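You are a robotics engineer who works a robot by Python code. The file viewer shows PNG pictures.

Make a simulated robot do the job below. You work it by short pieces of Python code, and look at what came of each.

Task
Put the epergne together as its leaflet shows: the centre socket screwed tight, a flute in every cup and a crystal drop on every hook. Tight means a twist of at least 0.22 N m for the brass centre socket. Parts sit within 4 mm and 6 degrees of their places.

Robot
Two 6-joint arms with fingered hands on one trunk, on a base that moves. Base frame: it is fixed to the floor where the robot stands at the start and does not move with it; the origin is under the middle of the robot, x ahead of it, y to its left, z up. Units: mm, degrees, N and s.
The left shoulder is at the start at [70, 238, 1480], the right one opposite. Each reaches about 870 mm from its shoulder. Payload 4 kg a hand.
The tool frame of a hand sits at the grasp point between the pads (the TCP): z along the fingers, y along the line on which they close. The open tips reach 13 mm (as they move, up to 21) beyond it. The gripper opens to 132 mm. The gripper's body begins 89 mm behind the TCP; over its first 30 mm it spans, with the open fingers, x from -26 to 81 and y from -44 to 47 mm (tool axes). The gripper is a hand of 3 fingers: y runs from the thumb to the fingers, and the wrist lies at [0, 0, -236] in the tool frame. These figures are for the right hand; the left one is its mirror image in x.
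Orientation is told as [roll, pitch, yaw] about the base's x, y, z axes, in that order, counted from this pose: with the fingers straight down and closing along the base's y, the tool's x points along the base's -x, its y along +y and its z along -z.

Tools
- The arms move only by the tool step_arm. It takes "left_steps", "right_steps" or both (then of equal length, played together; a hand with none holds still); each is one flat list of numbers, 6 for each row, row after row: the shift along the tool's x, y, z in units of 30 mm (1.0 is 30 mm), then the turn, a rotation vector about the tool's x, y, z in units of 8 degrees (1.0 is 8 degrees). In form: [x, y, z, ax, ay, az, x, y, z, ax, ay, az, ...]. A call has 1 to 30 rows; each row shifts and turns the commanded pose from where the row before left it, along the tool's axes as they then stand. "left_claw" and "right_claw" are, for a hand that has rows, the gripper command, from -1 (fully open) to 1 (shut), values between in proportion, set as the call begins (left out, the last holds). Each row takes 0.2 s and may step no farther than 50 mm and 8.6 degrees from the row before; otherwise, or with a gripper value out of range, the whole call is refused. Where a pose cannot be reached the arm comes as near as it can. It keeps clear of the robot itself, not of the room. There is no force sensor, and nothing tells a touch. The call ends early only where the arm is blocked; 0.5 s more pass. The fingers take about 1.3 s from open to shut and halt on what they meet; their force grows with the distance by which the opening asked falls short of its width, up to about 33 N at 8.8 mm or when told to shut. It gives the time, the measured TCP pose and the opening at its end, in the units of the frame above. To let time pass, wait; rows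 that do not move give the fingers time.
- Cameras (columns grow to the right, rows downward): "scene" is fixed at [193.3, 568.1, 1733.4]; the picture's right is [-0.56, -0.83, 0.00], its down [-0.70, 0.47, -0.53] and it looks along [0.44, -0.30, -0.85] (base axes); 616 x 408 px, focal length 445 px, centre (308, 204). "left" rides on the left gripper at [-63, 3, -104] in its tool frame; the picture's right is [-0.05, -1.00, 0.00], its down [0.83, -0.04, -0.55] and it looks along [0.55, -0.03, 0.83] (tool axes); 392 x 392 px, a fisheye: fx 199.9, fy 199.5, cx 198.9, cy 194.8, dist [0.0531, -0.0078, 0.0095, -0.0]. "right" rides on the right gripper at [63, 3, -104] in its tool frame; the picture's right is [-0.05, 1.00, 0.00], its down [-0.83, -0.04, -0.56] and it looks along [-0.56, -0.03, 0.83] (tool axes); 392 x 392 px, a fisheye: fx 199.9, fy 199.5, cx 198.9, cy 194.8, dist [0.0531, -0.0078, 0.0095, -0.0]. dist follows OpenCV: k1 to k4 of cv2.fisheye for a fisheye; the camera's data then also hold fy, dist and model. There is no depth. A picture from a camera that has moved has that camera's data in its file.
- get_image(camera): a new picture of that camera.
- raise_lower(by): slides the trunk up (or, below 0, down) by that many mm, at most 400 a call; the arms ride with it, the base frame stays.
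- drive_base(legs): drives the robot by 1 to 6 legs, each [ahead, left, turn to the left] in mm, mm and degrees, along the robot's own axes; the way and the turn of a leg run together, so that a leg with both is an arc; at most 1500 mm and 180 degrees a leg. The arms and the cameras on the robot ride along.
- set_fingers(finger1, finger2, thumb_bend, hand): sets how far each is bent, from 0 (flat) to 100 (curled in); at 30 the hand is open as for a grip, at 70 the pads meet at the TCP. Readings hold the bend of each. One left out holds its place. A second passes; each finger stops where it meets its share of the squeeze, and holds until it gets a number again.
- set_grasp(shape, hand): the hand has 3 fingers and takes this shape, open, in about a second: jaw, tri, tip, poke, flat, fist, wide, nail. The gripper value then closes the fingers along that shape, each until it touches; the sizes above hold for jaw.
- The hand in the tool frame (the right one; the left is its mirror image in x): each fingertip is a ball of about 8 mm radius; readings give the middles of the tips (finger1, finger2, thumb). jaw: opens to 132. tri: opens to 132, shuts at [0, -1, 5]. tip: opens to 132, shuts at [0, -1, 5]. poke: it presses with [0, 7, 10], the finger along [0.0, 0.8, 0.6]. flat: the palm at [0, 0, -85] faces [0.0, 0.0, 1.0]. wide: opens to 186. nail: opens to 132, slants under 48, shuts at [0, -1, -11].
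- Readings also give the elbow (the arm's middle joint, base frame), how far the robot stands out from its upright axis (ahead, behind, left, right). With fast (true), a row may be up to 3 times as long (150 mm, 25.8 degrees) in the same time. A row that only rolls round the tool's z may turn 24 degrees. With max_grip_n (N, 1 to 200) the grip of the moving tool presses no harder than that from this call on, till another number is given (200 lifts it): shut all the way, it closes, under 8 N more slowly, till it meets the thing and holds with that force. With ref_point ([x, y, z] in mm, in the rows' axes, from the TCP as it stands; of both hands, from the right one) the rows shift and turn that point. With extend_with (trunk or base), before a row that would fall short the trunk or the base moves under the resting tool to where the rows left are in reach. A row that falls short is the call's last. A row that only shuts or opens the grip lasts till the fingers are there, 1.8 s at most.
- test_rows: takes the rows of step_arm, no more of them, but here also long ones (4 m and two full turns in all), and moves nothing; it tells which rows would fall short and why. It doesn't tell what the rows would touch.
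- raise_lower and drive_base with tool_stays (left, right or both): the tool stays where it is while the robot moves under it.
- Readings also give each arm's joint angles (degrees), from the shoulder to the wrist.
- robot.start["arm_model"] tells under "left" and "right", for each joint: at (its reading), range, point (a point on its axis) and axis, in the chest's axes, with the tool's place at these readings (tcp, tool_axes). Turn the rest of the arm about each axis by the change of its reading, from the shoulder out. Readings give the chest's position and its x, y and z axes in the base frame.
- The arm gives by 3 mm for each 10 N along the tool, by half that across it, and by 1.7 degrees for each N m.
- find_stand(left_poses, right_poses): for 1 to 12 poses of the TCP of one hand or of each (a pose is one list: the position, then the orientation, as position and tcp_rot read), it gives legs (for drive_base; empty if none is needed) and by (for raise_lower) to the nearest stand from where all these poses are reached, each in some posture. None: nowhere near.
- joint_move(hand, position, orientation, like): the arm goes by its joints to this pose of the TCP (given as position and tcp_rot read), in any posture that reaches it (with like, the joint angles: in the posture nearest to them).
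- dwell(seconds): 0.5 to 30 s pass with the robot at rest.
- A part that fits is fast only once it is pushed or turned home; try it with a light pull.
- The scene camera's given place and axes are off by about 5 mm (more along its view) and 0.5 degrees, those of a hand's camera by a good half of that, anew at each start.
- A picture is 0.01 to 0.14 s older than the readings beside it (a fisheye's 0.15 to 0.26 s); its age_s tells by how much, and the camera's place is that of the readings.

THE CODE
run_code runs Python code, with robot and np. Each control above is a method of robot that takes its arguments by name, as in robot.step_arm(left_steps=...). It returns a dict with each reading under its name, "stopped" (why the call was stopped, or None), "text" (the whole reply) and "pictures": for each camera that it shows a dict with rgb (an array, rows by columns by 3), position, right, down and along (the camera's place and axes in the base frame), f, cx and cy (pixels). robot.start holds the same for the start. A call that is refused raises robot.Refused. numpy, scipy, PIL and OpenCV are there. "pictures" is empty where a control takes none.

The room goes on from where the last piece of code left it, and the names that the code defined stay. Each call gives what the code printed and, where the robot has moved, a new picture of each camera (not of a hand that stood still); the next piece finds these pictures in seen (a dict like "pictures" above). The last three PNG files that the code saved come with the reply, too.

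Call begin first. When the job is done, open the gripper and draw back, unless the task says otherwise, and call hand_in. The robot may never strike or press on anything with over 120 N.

Request:
begin()

```text
The code runs in /workdir/runs/start0.
clock: 0.0
left_position: [381.1, 340.0, 991.1]
left_tcp_rot: [0.0, 0.2, 0.0]
left_width: 132.0
left_shape: jaw
left_bend: [30.0, 30.0, 30.0]
left_fingertips: [[-12.3, 74.5, 4.6], [12.4, 74.4, 5.9], [0.2, -75.1, 4.3]]
left_joint angles: [-6.5, 25.6, 0.0, 110.4, 26.0, -101.9, 98.9]
left_elbow: [68.5, 374.0, 1191.1]
right_position: [432.4, -238.1, 1030.4]
right_tcp_rot: [0.0, 0.1, -0.1]
right_width: 131.9
right_shape: jaw
right_bend: [30.0, 30.0, 30.0]
right_fingertips: [[12.8, 73.3, 4.9], [-11.9, 74.3, 5.7], [0.0, -74.8, 3.7]]
right_joint angles: [5.7, 0.0, 0.0, 108.9, 0.0, -114.5, -90.0]
right_elbow: [130.8, -236.6, 1165.2]
trunk travel left (down, up): [-926.0, 14.0]
robot x, y, heading: [-2.5, -0.1, -0.0]
stands out: [471.0, 235.0, 444.0, 323.0]
chest position: [2.2, 0.8, 1480.7]
chest axes: [[1.0, 0.0, -0.0017], [0.0, 1.0, -0.0005], [0.0017, 0.0005, 1.0]]
at 0 s; pictures: scene, right, left
```

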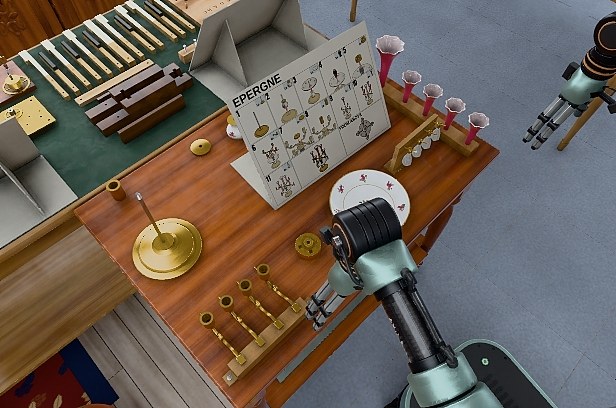

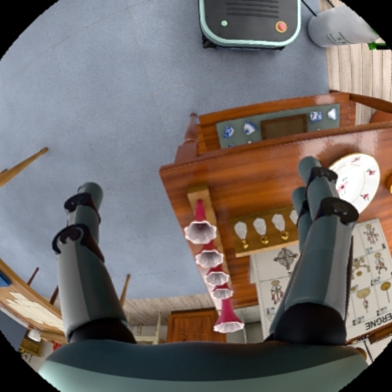

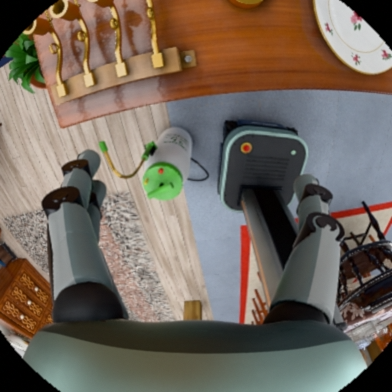

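```python
import cv2, json
from PIL import Image
s=robot.start
print(s.keys())
for k in s:
    if k not in('pictures','text'): print(k, s[k])
for c,p in s['pictures'].items():
    print(c,{k:v for k,v in p.items() if k!='rgb'}, p['rgb'].shape)
im=s['pictures']['scene']['rgb']
Image.fromarray(im).resize((616*3,408*3),Image.LANCZOS).save('scene3.png')
Image.fromarray(im[20:220,210:410]).resize((1400,1400),Image.LANCZOS).save('leaf.png')
```

```text
dict_keys(['stopped', 'text', 'clock', 'left_position', 'left_tcp_rot', 'left_width', 'left_shape', 'left_bend', 'left_fingertips', 'left_joint angles', 'left_elbow', 'right_position', 'right_tcp_rot', 'right_width', 'right_shape', 'right_bend', 'right_fingertips', 'right_joint angles', 'right_elbow', 'trunk travel left (down, up)', 'robot x, y, heading', 'stands out', 'chest position', 'chest axes', 'pictures', 'arm_model'])
stopped None
clock 0.0
left_position [381.1, 340.0, 991.1]
left_tcp_rot [0.0, 0.2, 0.0]
left_width 132.0
left_shape jaw
left_bend [30.0, 30.0, 30.0]
left_fingertips [[-12.3, 74.5, 4.6], [12.4, 74.4, 5.9], [0.2, -75.1, 4.3]]
left_joint angles [-6.5, 25.6, 0.0, 110.4, 26.0, -101.9, 98.9]
left_elbow [68.5, 374.0, 1191.1]
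right_position [432.4, -238.1, 1030.4]
right_tcp_rot [0.0, 0.1, -0.1]
right_width 131.9
right_shape jaw
right_bend [30.0, 30.0, 30.0]
right_fingertips [[12.8, 73.3, 4.9], [-11.9, 74.3, 5.7], [0.0, -74.8, 3.7]]
right_joint angles [5.7, 0.0, 0.0, 108.9, 0.0, -114.5, -90.0]
right_elbow [130.8, -236.6, 1165.2]
trunk travel left (down, up) [-926.0, 14.0]
robot x, y, heading [-2.5, -0.1, -0.0]
stands out [471.0, 235.0, 444.0, 323.0]
chest position [2.2, 0.8, 1480.7]
chest axes [[1.0, 0.0, -0.0017], [0.0, 1.0, -0.0005], [0.0017, 0.0005, 1.0]]
arm_model {'left': {'at': [-6.47, 25.59, 0.0, 110.4, 26.02, -101.9, 98.85], 'range': [[-66.0, 170.0], [-23.0, 147.0], [0.0, 0.0], [2.0, 144.0], [-164.0, 164.0], [-115.0, 115.0], [-172.0, 172.0]], 'point': [[67.5, 167.1, 0.6], [67.5, 236.9, 0.7], [57.8, 278.5, -85.5], [65.1, 375.6, -289.9], [170.3, 372.5, -295.1], [377.5, 340.1, -250.4], [377.7, 340.2, -305.4]], 'axis': [[0.0, -1.0, -0.0005], [0.9938, 0.0001, -0.1109], [0.0, 0.0, 0.0], [-0.0479, -0.9017, -0.4298], [-0.9664, 0.1507, -0.2085], [-0.1539, -0.9881, -0.0008], [-0.0024, -0.0004, 1.0]], 'slides': [False, False, False, False, False, False, False], 'tcp': [378.1, 340.2, -486.8], 'tool_axes': [[-1.0, 0.0001, -0.0024], [0.0001, 1.0, 0.0004], [0.0024, 0.0004, -1.0]]}, 'right': {'at': [5.67, 0.0, 0.0, 108.92, 0.0, -114.54, -90.0], 'range': [[-66.0, 170.0], [-23.0, 147.0], [0.0, 0.0], [2.0, 144.0], [-164.0, 164.0], [-115.0, 115.0], [-172.0, 172.0]], 'point': [[67.5, -168.6, 0.5], [67.5, -238.4, 0.4], [77.1, -238.4, -95.2], [129.5, -238.3, -315.5], [233.7, -238.3, -300.5], [428.6, -238.3, -210.9], [428.7, -238.3, -265.9]], 'axis': [[0.0, -1.0, -0.0005], [-0.9949, 0.0, -0.1005], [0.0, 0.0, 0.0], [0.0, -1.0, -0.0004], [0.9086, -0.0002, 0.4176], [0.0, -1.0, -0.0004], [0.0025, 0.0004, -1.0]],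 'slides': [False, False, False, False, False, False, False], 'tcp': [429.2, -238.2, -447.3], 'tool_axes': [[-1.0, 0.0, -0.0025], [0.0, 1.0, 0.0004], [0.0025, 0.0004, -1.0]]}}
scene {'position': array([ 193.3,  568.1, 1733.4]), 'right': array([-0.5603, -0.8283,  0.    ]), 'down': array([-0.7002,  0.4736, -0.5343]), 'along': array([ 0.4426, -0.2994, -0.8453]), 'f': 445.1, 'cx': 308.0, 'cy': 204.0, 'age_s': 0.114} (408, 616, 3)
right {'position': array([ 369.3, -232.9, 1135.9]), 'right': array([ 0.0519,  0.9986, -0.0011]), 'down': array([ 0.8311, -0.0425,  0.5546]), 'along': array([ 0.5537, -0.0296, -0.8322]), 'f': 199.9, 'cx': 198.9, 'cy': 194.8, 'fy': 199.5, 'dist': array([ 0.0531, -0.0078,  0.0095, -0.    ]), 'model': 'fisheye', 'age_s': 0.256} (392, 392, 3)
left {'position': array([ 443.5,  343. , 1094.4]), 'right': array([ 5.240e-02, -9.987e-01, -1.000e-04]), 'down': array([-0.8296, -0.0435,  0.5567]), 'along': array([-0.5559, -0.0291, -0.8307]), 'f': 199.9, 'cx': 198.9, 'cy': 194.8, 'fy': 199.5, 'dist': array([ 0.0531, -0.0078,  0.0095, -0.    ]), 'model': 'fisheye', 'age_s': 0.2} (392, 392, 3)
at 0 s; pictures: scene3.png, leaf.png
```

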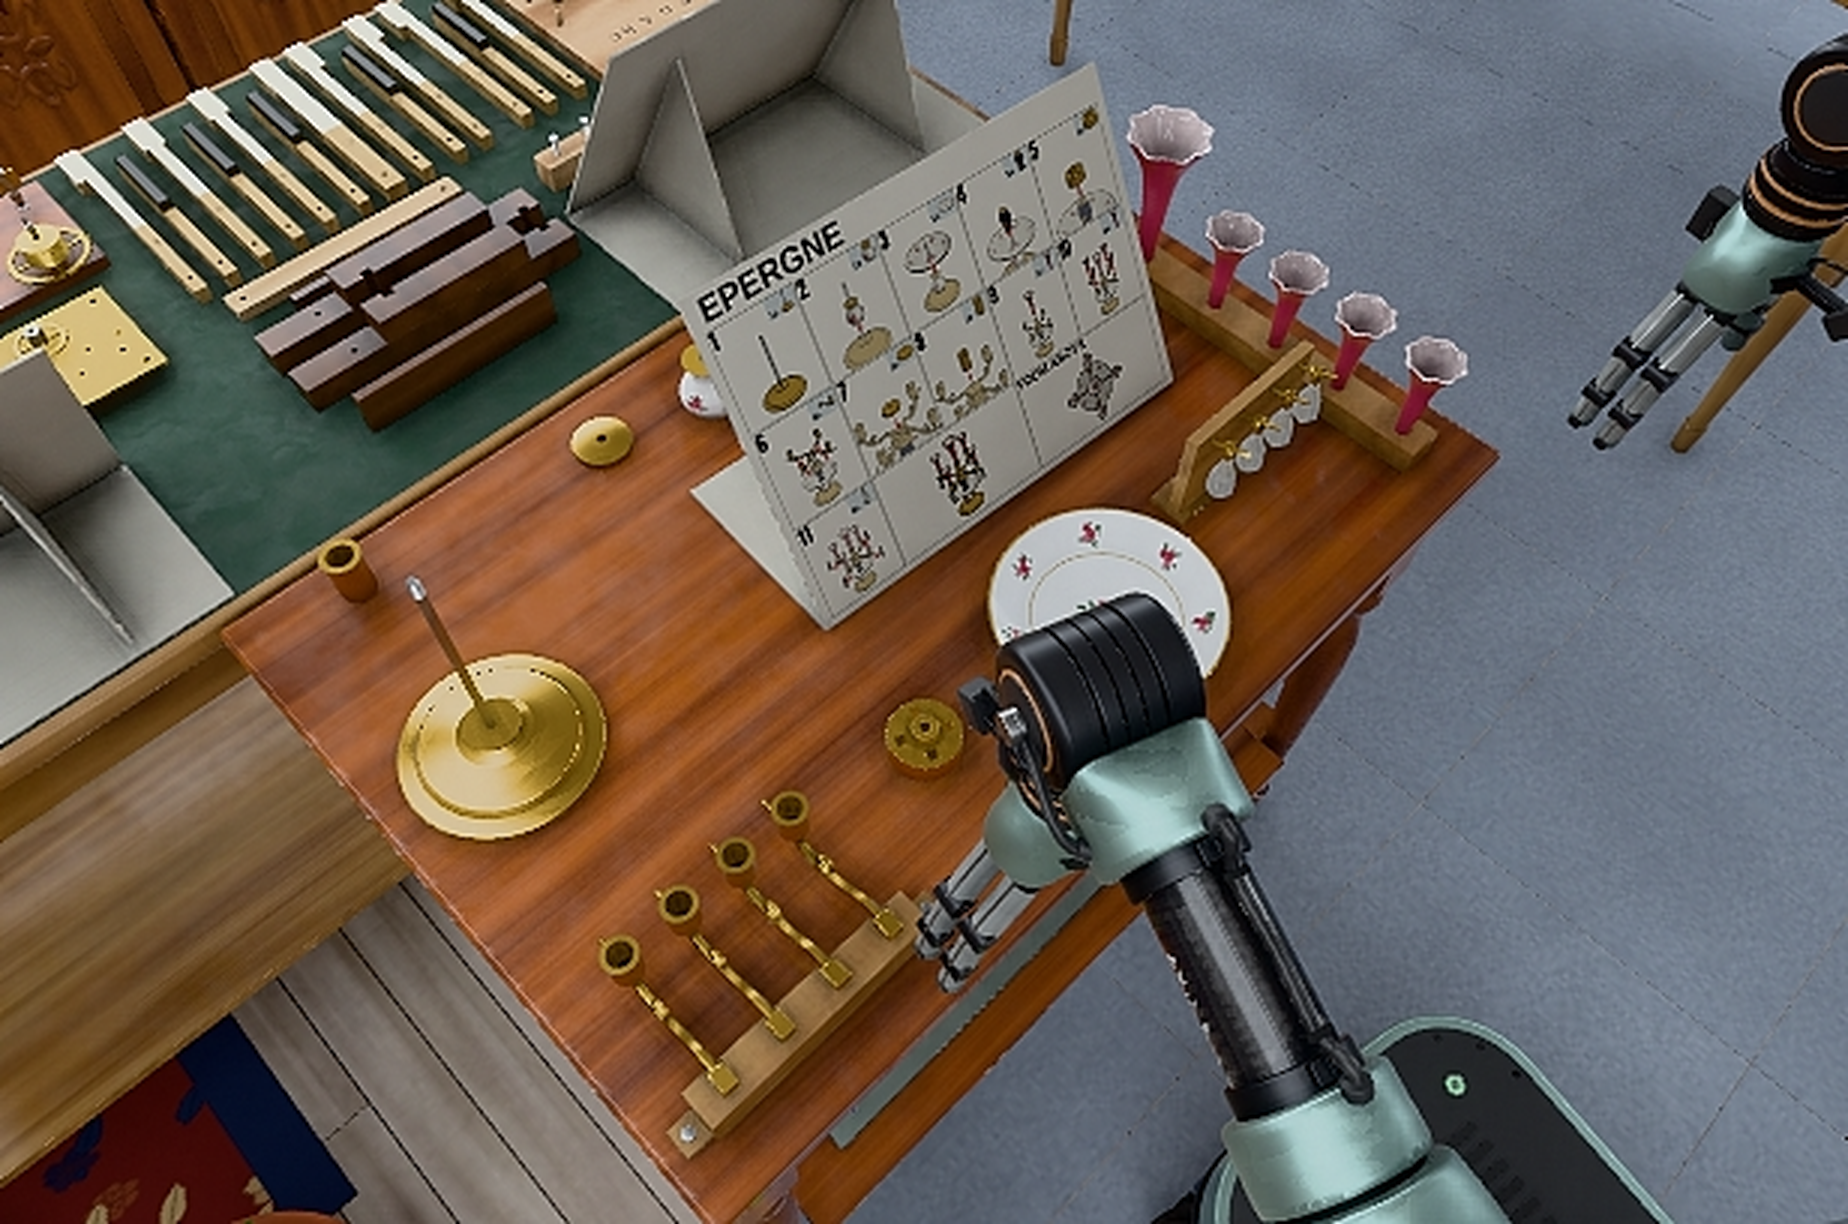

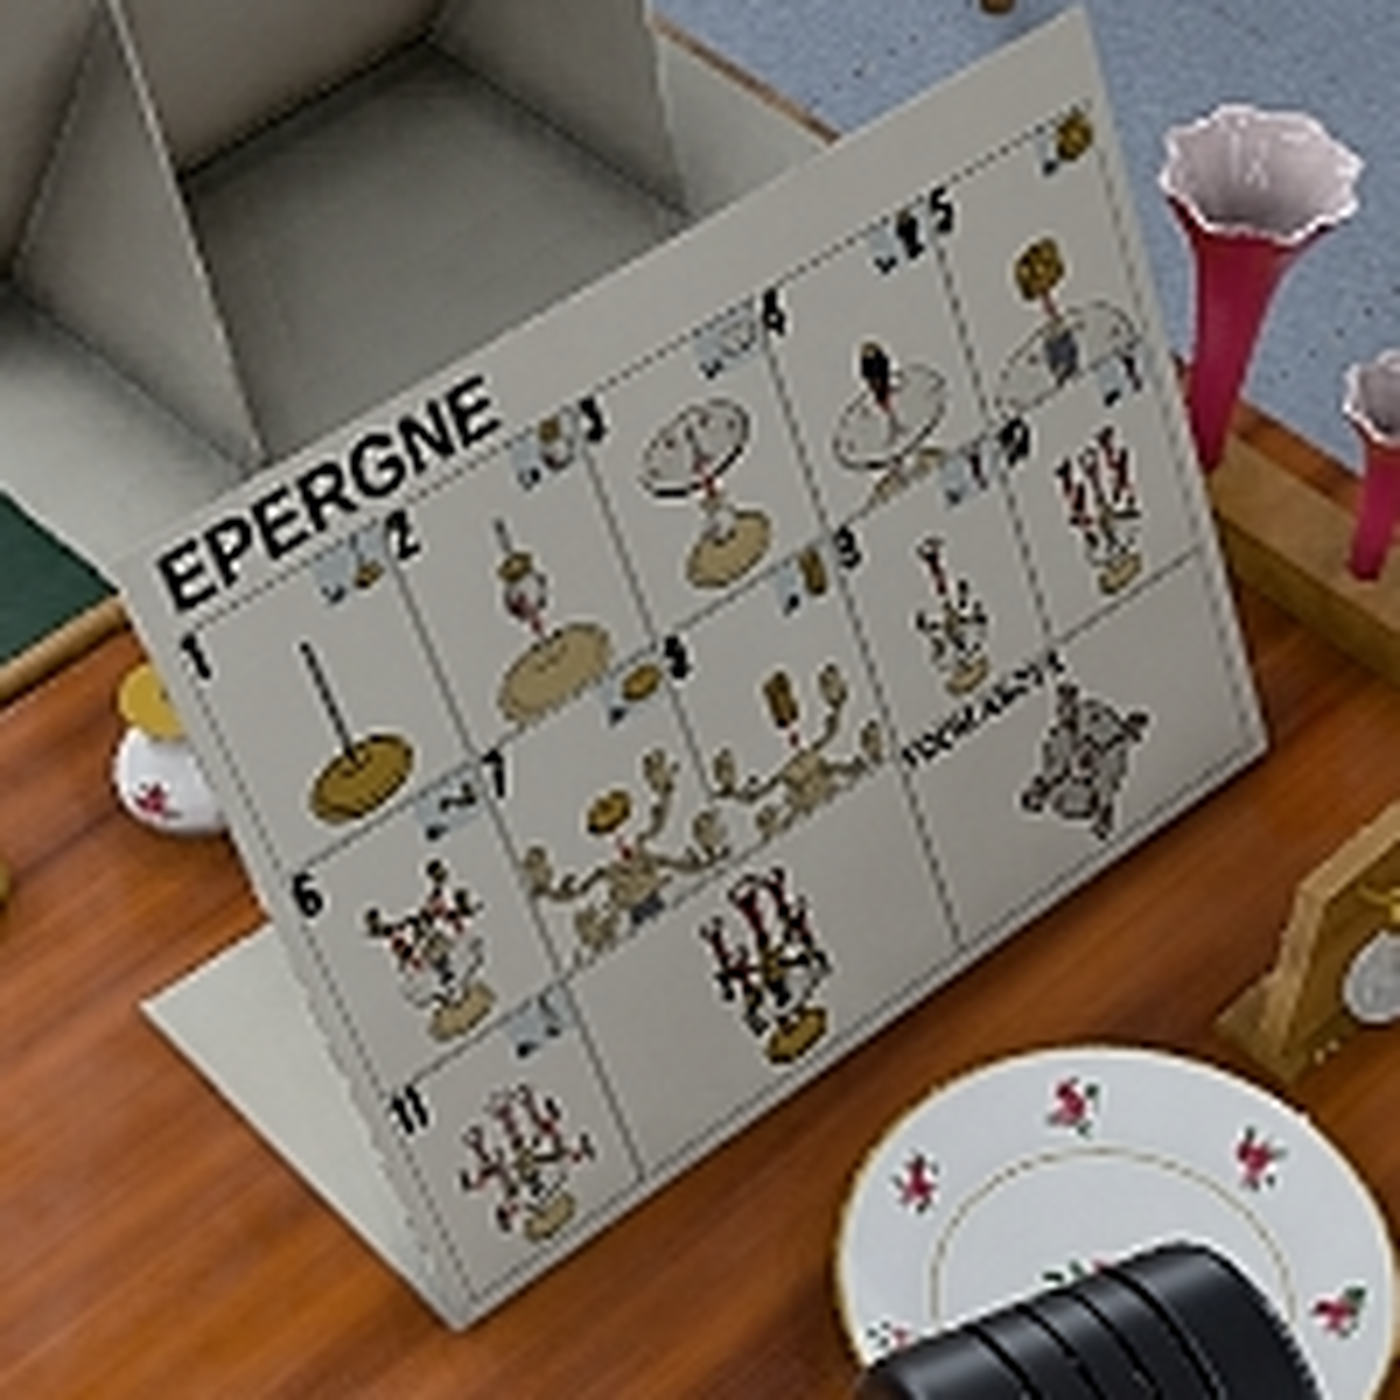

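```python
from scipy.spatial.transform import Rotation as Rot
from PIL import ImageDraw
np.set_printoptions(precision=2,suppress=True,linewidth=160)
R0=np.diag([-1.,1,-1])
def rpy2R(rpy): return Rot.from_euler('xyz',rpy,degrees=True).as_matrix()@R0
def R2rpy(R): return Rot.from_matrix(R@R0.T).as_euler('xyz',degrees=True)
def ray(p,u,v):
    if p.get('model')=='fisheye':
        x=(u-p['cx'])/p['f']; y=(v-p['cy'])/p['fy']; td=np.hypot(x,y); k=p['dist']; t=td
        for _ in range(20):
            t=t-(t*(1+k[0]*t**2+k[1]*t**4+k[2]*t**6+k[3]*t**8)-td)/(1+3*k[0]*t**2+5*k[1]*t**4+7*k[2]*t**6+9*k[3]*t**8)
        sc=np.sin(t)/td if td>1e-9 else 1
        d=np.array([x*sc,y*sc,np.cos(t)])
    else:
        d=np.array([(u-p['cx'])/p['f'],(v-p['cy'])/p['f'],1.])
    d=d[0]*p['right']+d[1]*p['down']+d[2]*p['along']
    return np.array(p['position']),d/np.linalg.norm(d)
def proj(p,P):
    P=np.asarray(P,float); q=P-p['position']
    x=q@p['right'];y=q@p['down'];z=q@p['along']
    if p.get('model')=='fisheye':
        r=np.hypot(x,y);t=np.arctan2(r,z);k=p['dist']
        td=t*(1+k[0]*t**2+k[1]*t**4+k[2]*t**6+k[3]*t**8); sc=td/np.maximum(r,1e-9)
        return np.stack([p['cx']+p['f']*x*sc,p['cy']+p['fy']*y*sc],-1)
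    return np.stack([p['cx']+p['f']*x/z,p['cy']+p['f']*y/z],-1)
def onz(p,u,v,z):
    o,d=ray(p,u,v); return o+d*(z-o[2])/d[2]
def tri(*obs):
    A=np.zeros((3,3));b=np.zeros(3);L=[]
    for p,u,v in obs:
        o,d=ray(p,u,v);M=np.eye(3)-np.outer(d,d);A+=M;b+=M@o;L.append((o,M))
    X=np.linalg.solve(A,b)
    return X,np.array([np.linalg.norm(M@(X-o)) for o,M in L])
P0=s['pictures']
print('corner',tri((P0['scene'],499,152),(P0['right'],159,168)))
print('flute',tri((P0['scene'],479,120),(P0['right'],200,233)))
print('big flute',tri((P0['scene'],390,45),(P0['right'],229,327)))
print('screw',tri((P0['scene'],229,378),(P0['left'],188,58)))
```

```text
corner (array([ 553.6 , -330.41,  743.66]), array([1.25, 1.25]))
flute (array([ 607.76, -241.77,  886.54]), array([5.67, 5.67]))
big flute (array([ 903.4 , -180.96,  949.83]), array([4.17, 4.17]))
screw (array([511.33, 494.22, 418.85]), array([115.67, 115.67]))
at 0 s; pictures: none, as the robot has not moved
```

```python
sc=P0['scene']
for n,(u,v) in dict(c_fr=(499,152),c_bl=(74,210),c_fl=(238,405),base=(167,248),rodtop=(138,194),socket=(118,196),cap=(200,148),vase=(235,133),hub=(308,250),plate=(370,200),leafL=(275,209),leafR=(391,127),leafback=(230,164),rackL=(229,378),rackR=(303,305),dropL=(392,170),dropR=(440,130),fl1=(468,148),flb=(383,88)).items():
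    print(n,onz(sc,u,v,748))
print('hub',tri((P0['scene'],308,250),(P0['left'],245,0)))
Image.fromarray(P0['right']['rgb']).resize((1176,1176),Image.LANCZOS).save('r.png')
Image.fromarray(P0['left']['rgb']).resize((1176,1176),Image.LANCZOS).save('l.png')
```

```text
c_fr [ 550.73 -325.78  748.  ]
c_bl [1034.47  732.75  748.  ]
c_fl [387.84 608.67 748.  ]
base [797.71 578.86 748.  ]
rodtop [988.35 575.57 748.  ]
socket [1012.05  621.94  748.  ]
cap [1037.58  367.99  748.  ]
vase [1031.05  258.12  748.  ]
hub [598.43 294.04 748.  ]
plate [628.08  76.82 748.  ]
leafL [744.6  298.78 748.  ]
leafR [ 794.39 -133.17  748.  ]
leafback [939.46 324.86 748.  ]
rackL [444.12 598.72 748.  ]
rackR [488.97 381.91 748.  ]
dropL [671.43 -34.41 748.  ]
dropR [ 705.03 -244.46  748.  ]
fl1 [ 610.32 -263.62  748.  ]
flb [ 933.93 -216.81  748.  ]
hub (array([621.47, 266.31, 659.37]), array([13.11, 13.11]))
at 0 s; pictures: r.png, l.png
```

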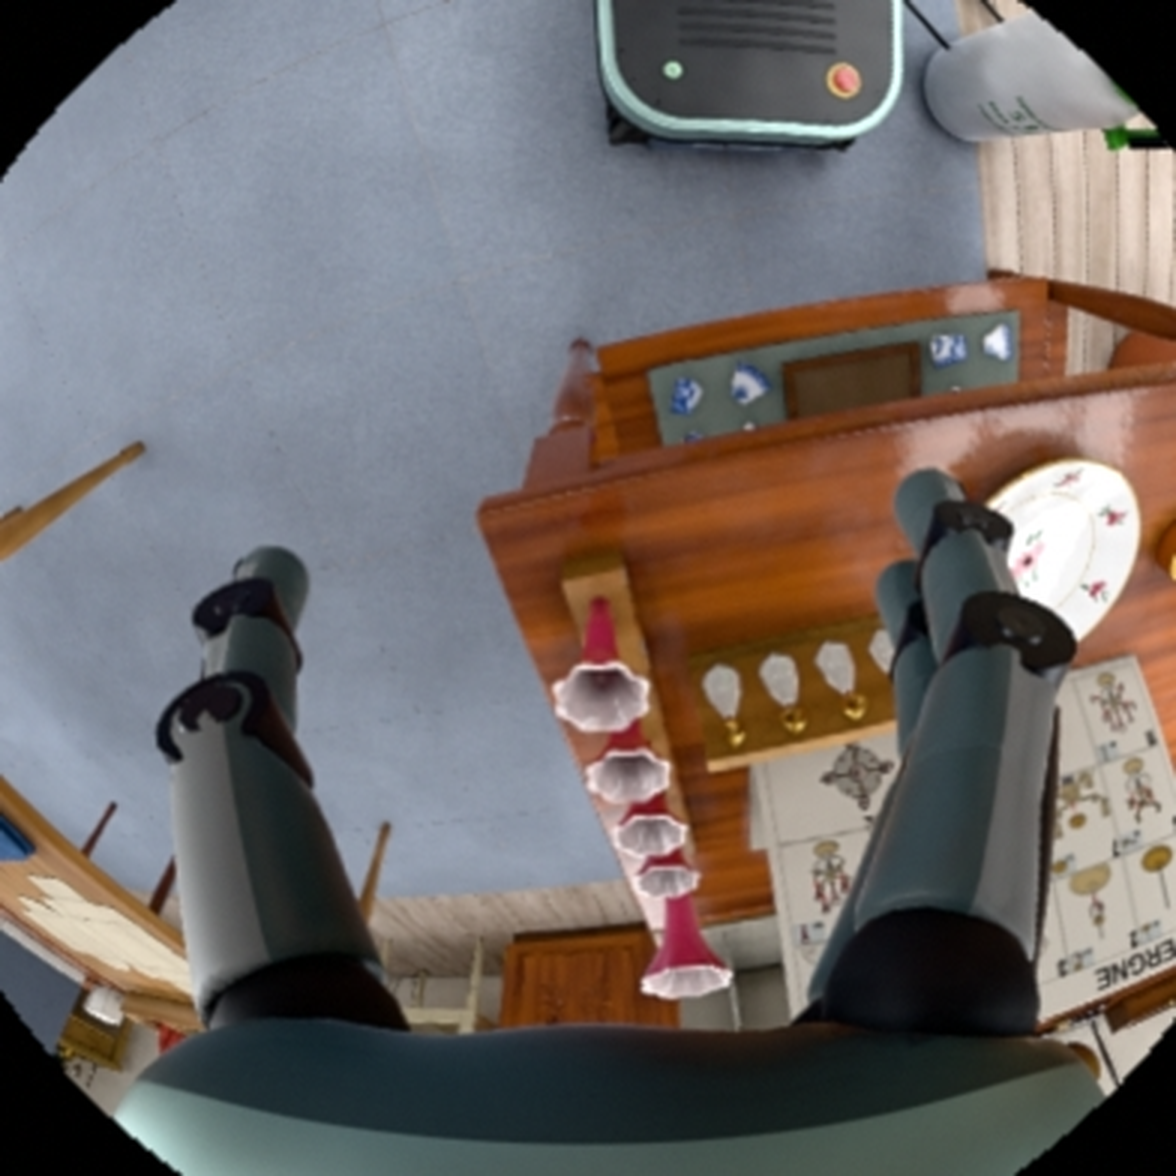

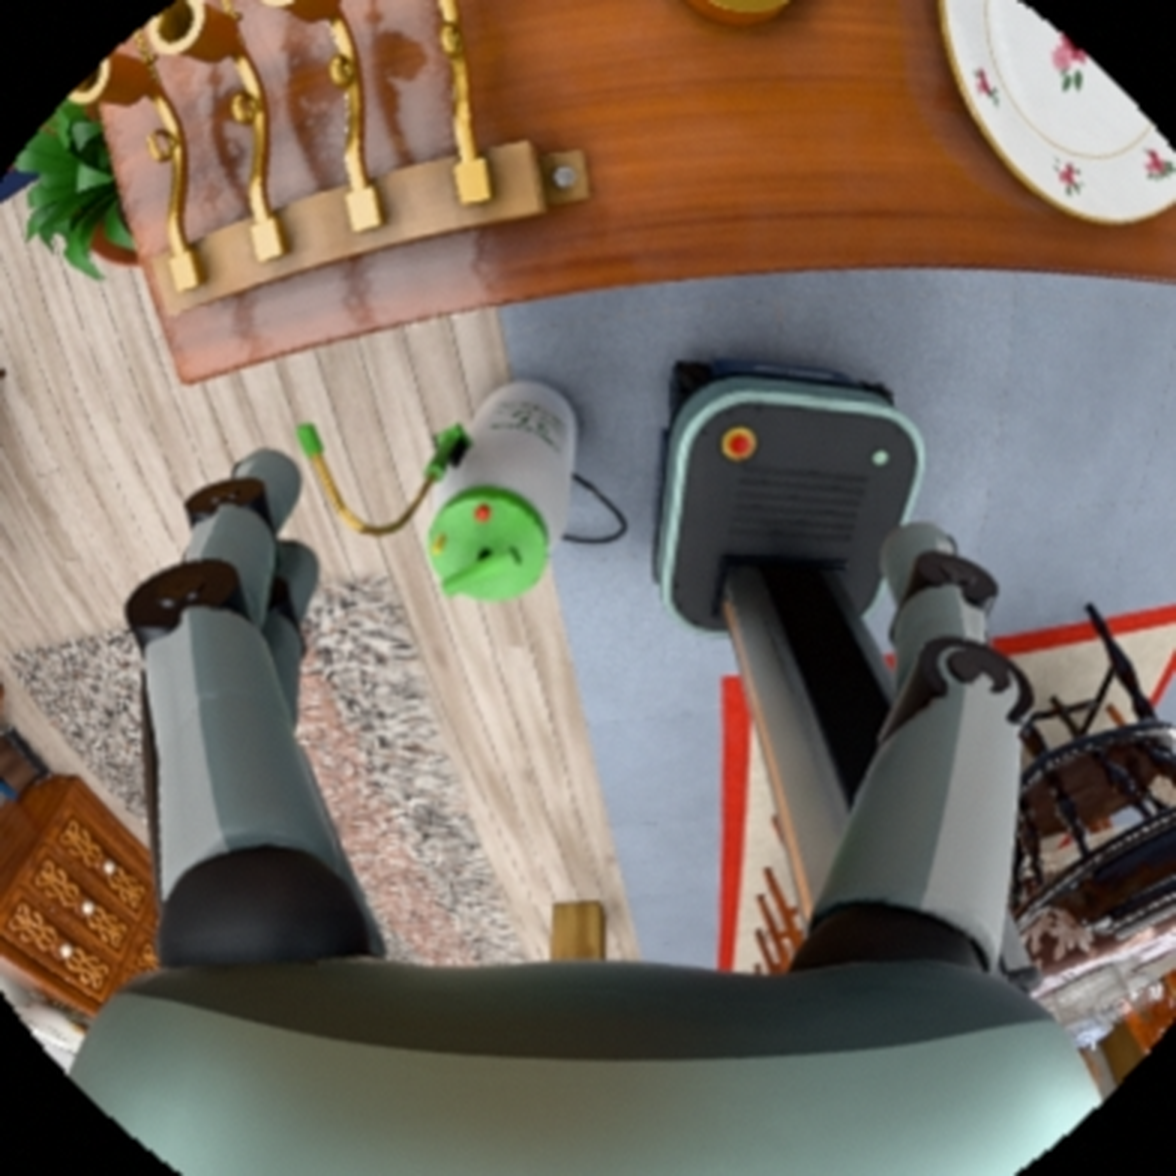

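```python
from scipy.optimize import least_squares
AM=s['arm_model']
def fk(hand,q,pts=False):
    m=AM[hand]; R=np.eye(3); t=np.zeros(3); out=[]
    for i in range(7):
        p=np.array(m['point'][i]); a=np.array(m['axis'][i])
        out.append(R@p+t)
        if np.linalg.norm(a)<0.5: continue
        Ri=Rot.from_rotvec(a/np.linalg.norm(a)*np.radians(q[i]-m['at'][i])).as_matrix()
        t=R@(p-Ri@p)+t; R=R@Ri
    P=R@np.array(m['tcp'])+t; T=R@np.array(m['tool_axes']).T
    return (P,T,out) if pts else (P,T)
IDX=[0,1,3,4,5,6]
def ik(hand,P,T,chest,q0=None,heading=0):
    # P,T in base frame, chest position, heading
    H=Rot.from_euler('z',heading,degrees=True).as_matrix()
    Pc=H.T@(np.array(P)-chest); Tc=H.T@T
    rg=np.array(AM[hand]['range'])[IDX]
    def f(x):
        q=np.zeros(7);q[IDX]=x;p,t=fk(hand,q)
        return np.r_[p-Pc,200*Rot.from_matrix(t@Tc.T).as_rotvec()]
    x0=np.clip(np.array(q0 if q0 is not None else AM[hand]['at'])[IDX],rg[:,0]+.1,rg[:,1]-.1)
    r=least_squares(f,x0,bounds=(rg[:,0],rg[:,1]),max_nfev=60)
    q=np.zeros(7);q[IDX]=r.x
    return q,np.linalg.norm(r.fun)
L=P0['left'];Rr=P0['right']
for n,(u,v) in dict(spr_bottom_far=(175,128),spr_r=(192,140),hose=(208,175),base_fl=(226,121),base_fr=(296,128)).items(): print(n,onz(L,u,v,0))
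print('sprayer top',tri((L,163,181),(Rr,390,45)))
for n,(u,v) in dict(spr_bottom=(309,30),sb2=(325,46),base_fr=(204,47),base_fl=(283,49),leg=(194,114),easel=(47,148),easel2=(128,275)).items(): print(n,onz(Rr,u,v,0))
print(tri((L,62,127),(sc,238,405)))
print(tri((L,157,60),(sc,296,307)),tri((L,121,69),(sc,278,324)),tri((L,89,79),(sc,260,341)),tri((L,61,89),(sc,241,359)))
for h in('left','right'):
    print(fk(h,np.zeros(7),True))
```

```text
spr_bottom_far [150.3  460.38   0.  ]
spr_r [ 83.31 363.34   0.  ]
hose [-138.06  256.07    0.  ]
base_fl [205.51 182.02   0.  ]
base_fr [ 212.31 -238.68    0.  ]
sprayer top (array([167.97, 426.69, 554.85]), array([35.23, 35.23]))
spr_bottom [ 86.19 375.39   0.  ]
sb2 [160.79 482.58   0.  ]
base_fr [ 217.88 -200.16    0.  ]
base_fl [214.38 222.33   0.  ]
leg [ 581.33 -272.49    0.  ]
easel [  675.62 -1317.28     0.  ]
easel2 [ 2100.33 -1069.84     0.  ]
(array([373.07, 601.4 , 767.86]), array([12.4, 12.4]))
(array([469.44, 403.98, 806.34]), array([7.68, 7.68])) (array([459.98, 455.74, 803.76]), array([7.92, 7.92])) (array([450.11, 505.96, 805.72]), array([7.73, 7.73])) (array([440.62, 556.65, 807.17]), array([7.19, 7.19]))
(array([  69.04,  237.5 , -871.8 ]), array([[ 0.,  1.,  0.],
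       [ 1., -0.,  0.],
       [ 0.,  0., -1.]]), [array([ 67.5, 167.1,   0.6]), array([ 67.49, 236.9 ,   0.7 ]), array([ 67.59, 236.95, -95.5 ]), array([  97.92,  237.14, -319.87]), array([  68.21,  237.2 , -420.97]), array([  68.61,  237.24, -635.4 ]), array([  68.77,  237.36, -690.4 ])])
(array([  69.01, -238.1 , -871.98]), array([[-0.,  1.,  0.],
       [ 1.,  0.,  0.],
       [ 0.,  0., -1.]]), [array([  67.5, -168.6,    0.5]), array([  67.49, -238.4 ,    0.4 ]), array([  67.6 , -238.4 ,  -95.68]), array([  97.98, -238.3 , -320.08]), array([  68.26, -238.25, -421.07]), array([  68.63, -238.13, -635.58]), array([  68.68, -238.13, -690.58])])
at 0 s; pictures: none, as the robot has not moved
```

```python
ST=dict(s)
def upd(r):
    global ST
    for k,v in r.items():
        if k not in('pictures',): ST[k]=v
    if r.get('stopped'): print('STOPPED:',r['stopped'])
    return r
def pose(h): return np.array(ST[h+'_position'],float),rpy2R(ST[h+'_tcp_rot'])
def mkrows(p0,Ra,way,step=35,astep=7):
    rows=[];p=np.array(p0,float);R=Ra.copy()
    for (p1,R1) in way:
        p1=np.array(p1,float)
        rv=Rot.from_matrix(R.T@R1).as_rotvec()
        n=int(max(1,np.ceil(np.linalg.norm(p1-p)/step-1e-6),np.ceil(np.degrees(np.linalg.norm(rv))/astep-1e-6)))
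        dp=(p1-p)/n; dR=Rot.from_rotvec(rv/n).as_matrix()
        for i in range(n):
            rows.append(np.r_[R.T@dp/30,np.degrees(rv/n)/8]); R=R@dR
        p=p1;R=R1.copy()
    return np.array(rows)
def run_rows(h,rows,claw=None,**kw):
    r=None
    for i in range(0,len(rows),30):
        a={h+'_steps':[float(x) for x in np.array(rows[i:i+30]).ravel()]}
        if claw is not None: a[h+'_claw']=claw
        r=upd(robot.step_arm(**a,**kw))
        if r.get('stopped'): print(r['text'][:600]); break
    return r
def show(h):
    print(h,'pos',ST[h+'_position'],'rot',ST[h+'_tcp_rot'],'w',ST[h+'_width'],'q',ST[h+'_joint angles'],'t',ST['clock'])
def mv(h,P=None,R=None,step=35,astep=7,claw=None,via=None,quiet=False,**kw):
    p0,Ra=pose(h)
    if P is None:P=p0
    if R is None:R=Ra
    R=np.array(R,float)
    if R.shape==(3,):R=rpy2R(R)
    rows=mkrows(p0,Ra,(via or [])+[(P,R)],step,astep)
    r=run_rows(h,rows,claw,**kw)
    p,Rm=pose(h)
    if not quiet:
        show(h); print('   err',p-P,np.degrees(Rot.from_matrix(Rm@R.T).as_rotvec()))
    return r
r=mv('left',[381,340,1200])
print(r['text']); print(r['pictures'].keys())
```

```text
left pos [379.7, 342.1, 1107.7] rot [-0.2, -0.4, -0.1] w 132.0 q [-0.9, 38.7, 0.0, 124.2, 43.7, -114.7, 112.8] t 1.9
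   err [ -1.3   2.1 -92.3] [-0.2 -0.6 -0.1]
clock: 1.9
left_position: [379.7, 342.1, 1107.7]
left_tcp_rot: [-0.2, -0.4, -0.1]
left_width: 132.0
left_shape: jaw
left_bend: [30.0, 30.0, 30.0]
left_fingertips: [[-12.3, 74.5, 4.6], [12.4, 74.4, 5.9], [0.2, -75.1, 4.3]]
left_joint angles: [-0.9, 38.7, 0.0, 124.2, 43.7, -114.7, 112.8]
left_elbow: [95.5, 438.7, 1228.0]
left hand out of reach, approached as far as the arm can: row 4 (row 4: joint 5 at its end (1 is at the shoulder); short by 24.0 mm and 0.0 degrees)
right_position: [432.2, -237.7, 1030.6]
right_tcp_rot: [-0.1, 0.1, -0.1]
right_width: 131.9
right_shape: jaw
right_bend: [30.0, 30.0, 30.0]
right_fingertips: [[12.8, 73.3, 4.9], [-11.9, 74.3, 5.7], [0.0, -74.8, 3.7]]
right_joint angles: [5.7, -0.1, 0.0, 109.0, -0.1, -114.6, -90.0]
right_elbow: [130.6, -233.0, 1164.0]
left joints allow a turn about the tool's z of: [280.0, -60.0]
trunk travel left (down, up): [-926.0, 14.0]
robot x, y, heading: [-2.5, -0.1, -0.0]
stands out: [471.0, 235.0, 515.0, 322.0]
chest position: [2.4, 1.0, 1480.7]
chest axes: [[1.0, 0.0, -0.0019], [0.0, 1.0, -0.0006], [0.0019, 0.0006, 1.0]]
dict_keys([])
at 2 s; pictures: scene, left
```

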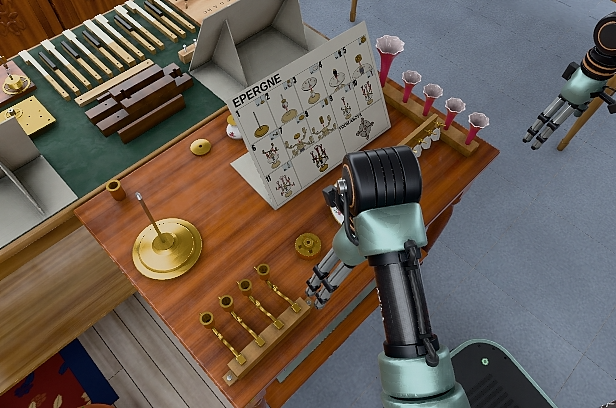

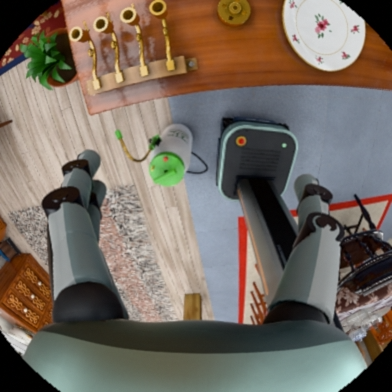

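```python
r=upd(robot.drive_base(legs=[[150,0,0],[0,0,10]]))
print(r['text'])
```

```text
clock: 4.6
left_position: [463.2, 402.4, 1106.4]
left_tcp_rot: [-0.3, -0.3, 10.0]
left_width: 132.0
left_shape: jaw
left_bend: [30.0, 30.0, 30.0]
left_fingertips: [[-12.3, 74.5, 4.6], [12.4, 74.4, 5.9], [0.2, -75.1, 4.3]]
left_joint angles: [-0.8, 38.5, 0.0, 124.2, 43.7, -114.9, 112.8]
left_elbow: [167.6, 445.7, 1228.0]
right_position: [615.8, -159.2, 1030.6]
right_tcp_rot: [-0.1, 0.1, 9.9]
right_width: 131.9
right_shape: jaw
right_bend: [30.0, 30.0, 30.0]
right_fingertips: [[12.8, 73.3, 4.9], [-11.9, 74.3, 5.7], [0.0, -74.8, 3.7]]
right_joint angles: [5.7, 0.0, 0.0, 108.9, 0.0, -114.6, -90.0]
right_elbow: [320.3, -207.4, 1164.5]
trunk travel left (down, up): [-926.0, 14.0]
robot x, y, heading: [148.1, 3.1, 9.9]
stands out: [472.0, 257.0, 515.0, 323.0]
chest position: [150.9, 1.0, 1479.2]
chest axes: [[0.985, 0.1724, -0.0022], [-0.1724, 0.985, -0.0009], [0.002, 0.0012, 1.0]]
at 5 s; pictures: scene, right, left
```

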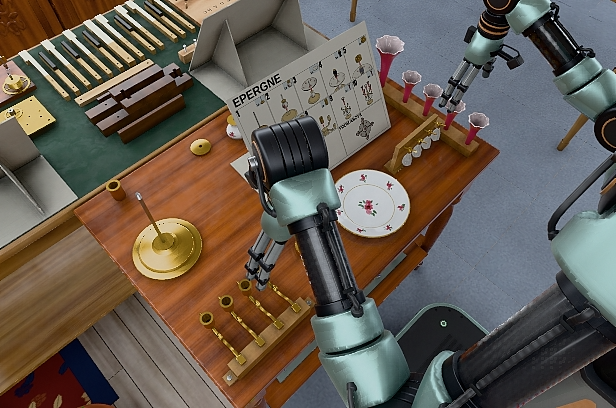

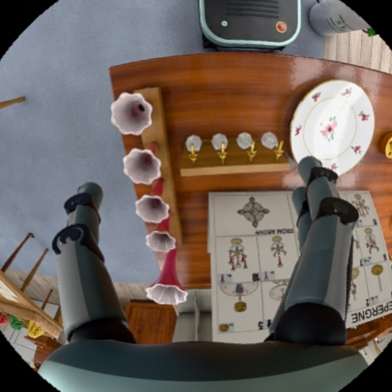

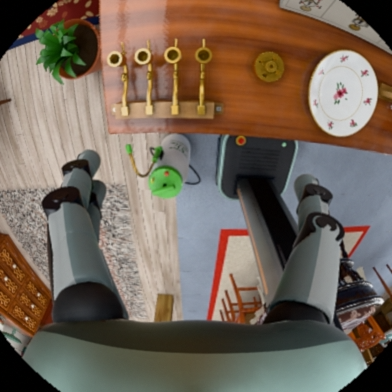

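```python
P1=dict(seen)
print(tri((P1['right'],209,192),(sc,391,127)))
print('from above icon',tri((P1['right'],254,211),(sc,364,128)))
print('step5 hub',tri((P1['right'],240,307),(sc,358,59)))
print('title E',tri((P1['right'],384,313),(sc,237,102)))
print('corner',tri((P1['right'],110,67),(P0['right'],159,168)))
print('flute',tri((P1['right'],131,113),(P0['right'],200,233)))
print('big flute',tri((P1['right'],166,294),(P0['right'],229,327)))
def TR(pitch,yaw=10,roll=0): return rpy2R([roll,pitch,yaw])
print(robot.test_rows(right_steps=[float(x) for x in mkrows(*pose('right'),[([640,50,980],TR(-40))]).ravel()])['text'])
```

```text
(array([ 781.5 , -116.67,  772.03]), array([1.51, 1.51]))
from above icon (array([791.63, -21.77, 815.03]), array([0.39, 0.39]))
step5 hub (array([881.81, -51.07, 978.03]), array([3.82, 3.82]))
title E (array([ 877.19,  295.23, 1032.27]), array([9.33, 9.33]))
corner (array([ 544.89, -325.98,  765.8 ]), array([0.8, 0.8]))
flute (array([ 603.15, -242.81,  898.24]), array([0.74, 0.74]))
big flute (array([ 891.51, -184.61,  957.83]), array([0.29, 0.29]))
right hand would fall short: row 2, 3, 4, 5, 6, 7 (row 2: the arm would meet the robot's body; short by 18.0 mm and 3.0 degrees; no clear posture reaches the last pose from here; it does with the base 0.0 mm ahead and 200.0 to the left; with extend_with the robot looks for a place from which the rows are in reach)
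right fingertips at the last pose, as now bent (base frame): [[620.0, 121.0, 970.0], [638.0, 124.0, 986.0], [655.0, -24.0, 979.0]]
at 5 s; pictures: scene
```

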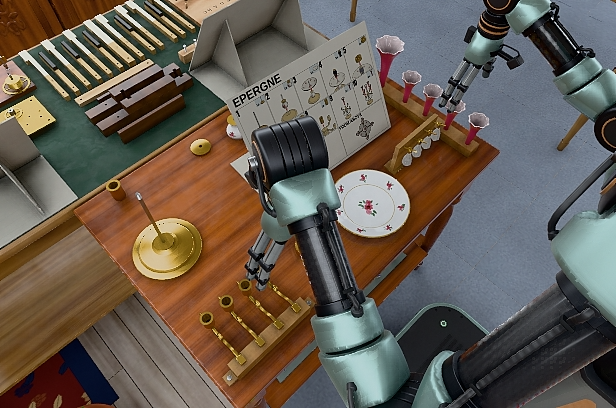

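```python
TH=9.9
HT=Rot.from_euler('z',TH,degrees=True).as_matrix()
def W(d,l,z): return HT@np.array([d,l,z],float)
def D(P): return HT.T@np.array(P,float)
def TR(pitch,yaw=0,roll=0): return rpy2R([roll,pitch,yaw+TH])
def test(h,way):
    way=[(np.array(p,float),R) for p,R in way]
    rows=mkrows(*pose(h),way,step=150,astep=25)
    t=robot.test_rows(**{h+'_steps':[float(x) for x in rows.ravel()]})['text']; print(t); return t
def crop(p,box=None,k=3,name='c.png',rot=0):
    im=p['rgb']
    if box is not None:
        x0,y0,x1,y1=box; im=im[y0:y1,x0:x1]
    I=Image.fromarray(im).resize((int(im.shape[1]*k),int(im.shape[0]*k)),Image.LANCZOS)
    if rot: I=I.rotate(rot,expand=True)
    I.save(name)
def img(c): return robot.get_image(camera=c)['pictures'][c]
print(D(pose('left')[0]))
test('left',[(W(620,250,1020),TR(-90))])
```

```text
[ 525.49  316.77 1106.4 ]
left hand would fall short: row 4 (row 4: the arm can't take that pose from this posture; short by 24.0 mm and 15.0 degrees; another posture of the arm reaches the last pose; with extend_with the robot looks for a place from which the rows are in reach)
left fingertips at the last pose, as now bent (base frame): [[560.0, 426.0, 1033.0], [560.0, 426.0, 1009.0], [584.0, 279.0, 1021.0]]
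at 5 s; pictures: scene
```

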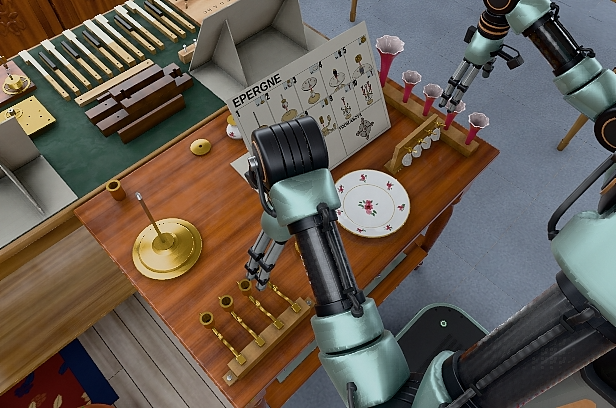

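```python
def chest(): return np.array(ST['chest position']),ST['robot x, y, heading'][2]
def iks(h,P,R,c=None,hd=None):
    c0,h0=chest(); c=c0 if c is None else np.array(c); hd=h0 if hd is None else hd
    out=[]
    for q4 in(-120,-40,40,120):
      for q5 in(-60,60):
        for q6 in(-120,0,120):
            q,e=ik(h,P,R,c,[10,20,0,80,q4,q5,q6],hd)
            if e<2 and not any(np.abs(q-o).max()<3 for o in out): out.append(q)
    return out
def jm(h,P,R,like=None):
    R=np.array(R,float)
    rp=R if R.shape==(3,) else R2rpy(R)
    a=dict(hand=h,position=[float(x) for x in P],orientation=[float(x) for x in rp])
    if like is not None:a['like']=[float(x) for x in like]
    r=upd(robot.joint_move(**a)); show(h); return r
for q in iks('left',W(650,250,1030),TR(-85)): print(q)
```

```text
[-22.49   6.71   0.    94.85   9.22  12.58  87.44]
at 5 s; pictures: none, as the robot has not moved
```

```python
jm('left',W(650,250,1040),TR(-85),[-22,7,0,95,9,12,87])
r=upd(robot.drive_base(legs=[[0,-290,0]])); show('left'); print(ST['robot x, y, heading'])
crop(img('left'),k=3.5)
```

```text
left pos [597.1, 357.4, 1039.9] rot [1.3, -84.8, 8.8] w 132.0 q [-23.3, 6.6, 0.0, 97.5, 12.4, 10.7, 84.0] t 8.4
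left pos [647.4, 68.7, 1039.0] rot [1.3, -84.7, 8.7] w 132.0 q [-23.2, 6.7, 0.0, 97.5, 12.4, 10.7, 84.0] t 11.0
[194.8, -288.1, 9.8]
at 11 s; pictures: scene, right, left, c.png
```

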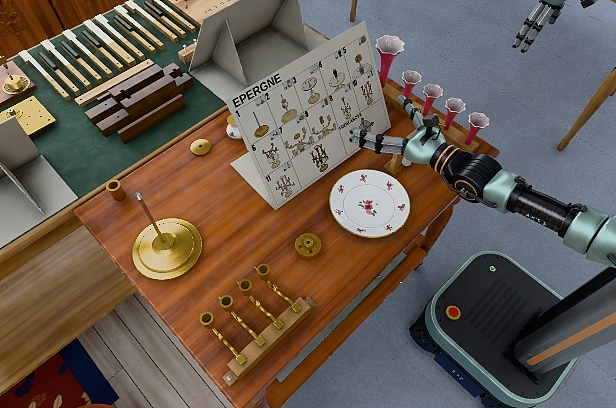

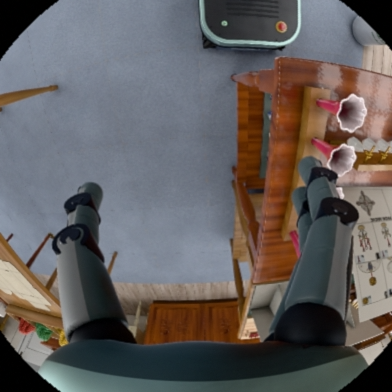

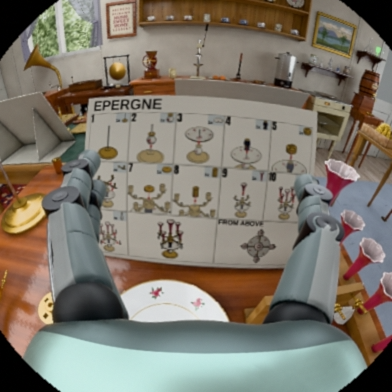

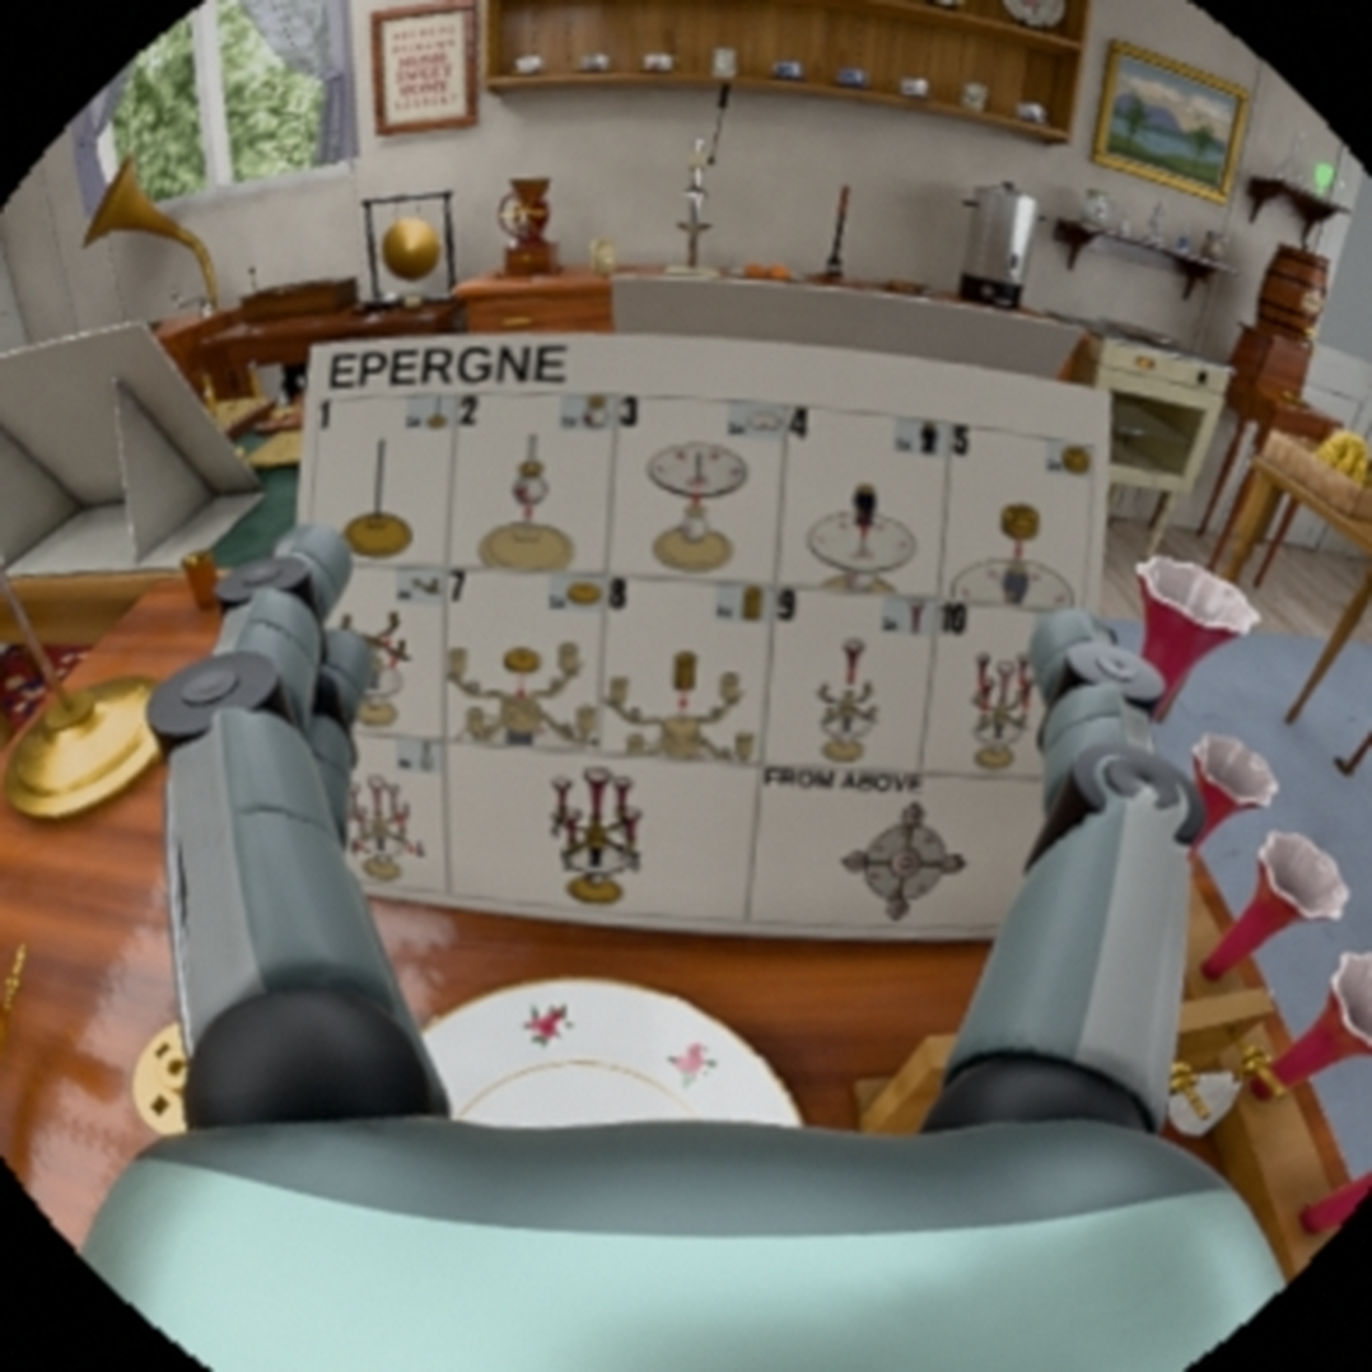

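```python
P2=dict(seen)
for n,a,b in [('icon',(258.5,246),(254,211)),('hub',(291.5,149),(240,307))]:
    X,e=tri((P2['left'],*a),(P1['right'],*b)); print(n,D(X),e)
for n,a,b in [('TL',(88,99),(227,100)),('TR',(317,112),(364,21))]:
    X,e=tri((P2['left'],*a),(sc,*b)); print(n,D(X),e)
upd(robot.set_grasp(shape='wide',hand='left'))
mv('left',W(790,-40,1010),TR(-85))
crop(img('left'),k=3.5)
```

```text
icon [ 763.94 -161.55  827.27] [1.4 1.4]
hub [ 852.11 -205.08  982.06] [2.86 2.86]
TL [ 911.88  166.85 1041.98] [2.69 2.69]
TR [ 893.55 -255.76 1041.58] [3.64 3.64]
left pos [784.8, 97.8, 1010.3] rot [0.5, -84.8, 9.6] w 183.6 q [3.4, 4.9, 0.0, 67.6, -2.1, 14.1, 96.9] t 14.0
   err [-0.31  1.38  0.3 ] [0.01 0.2  0.2 ]
at 14 s; pictures: scene, left, c.png
```

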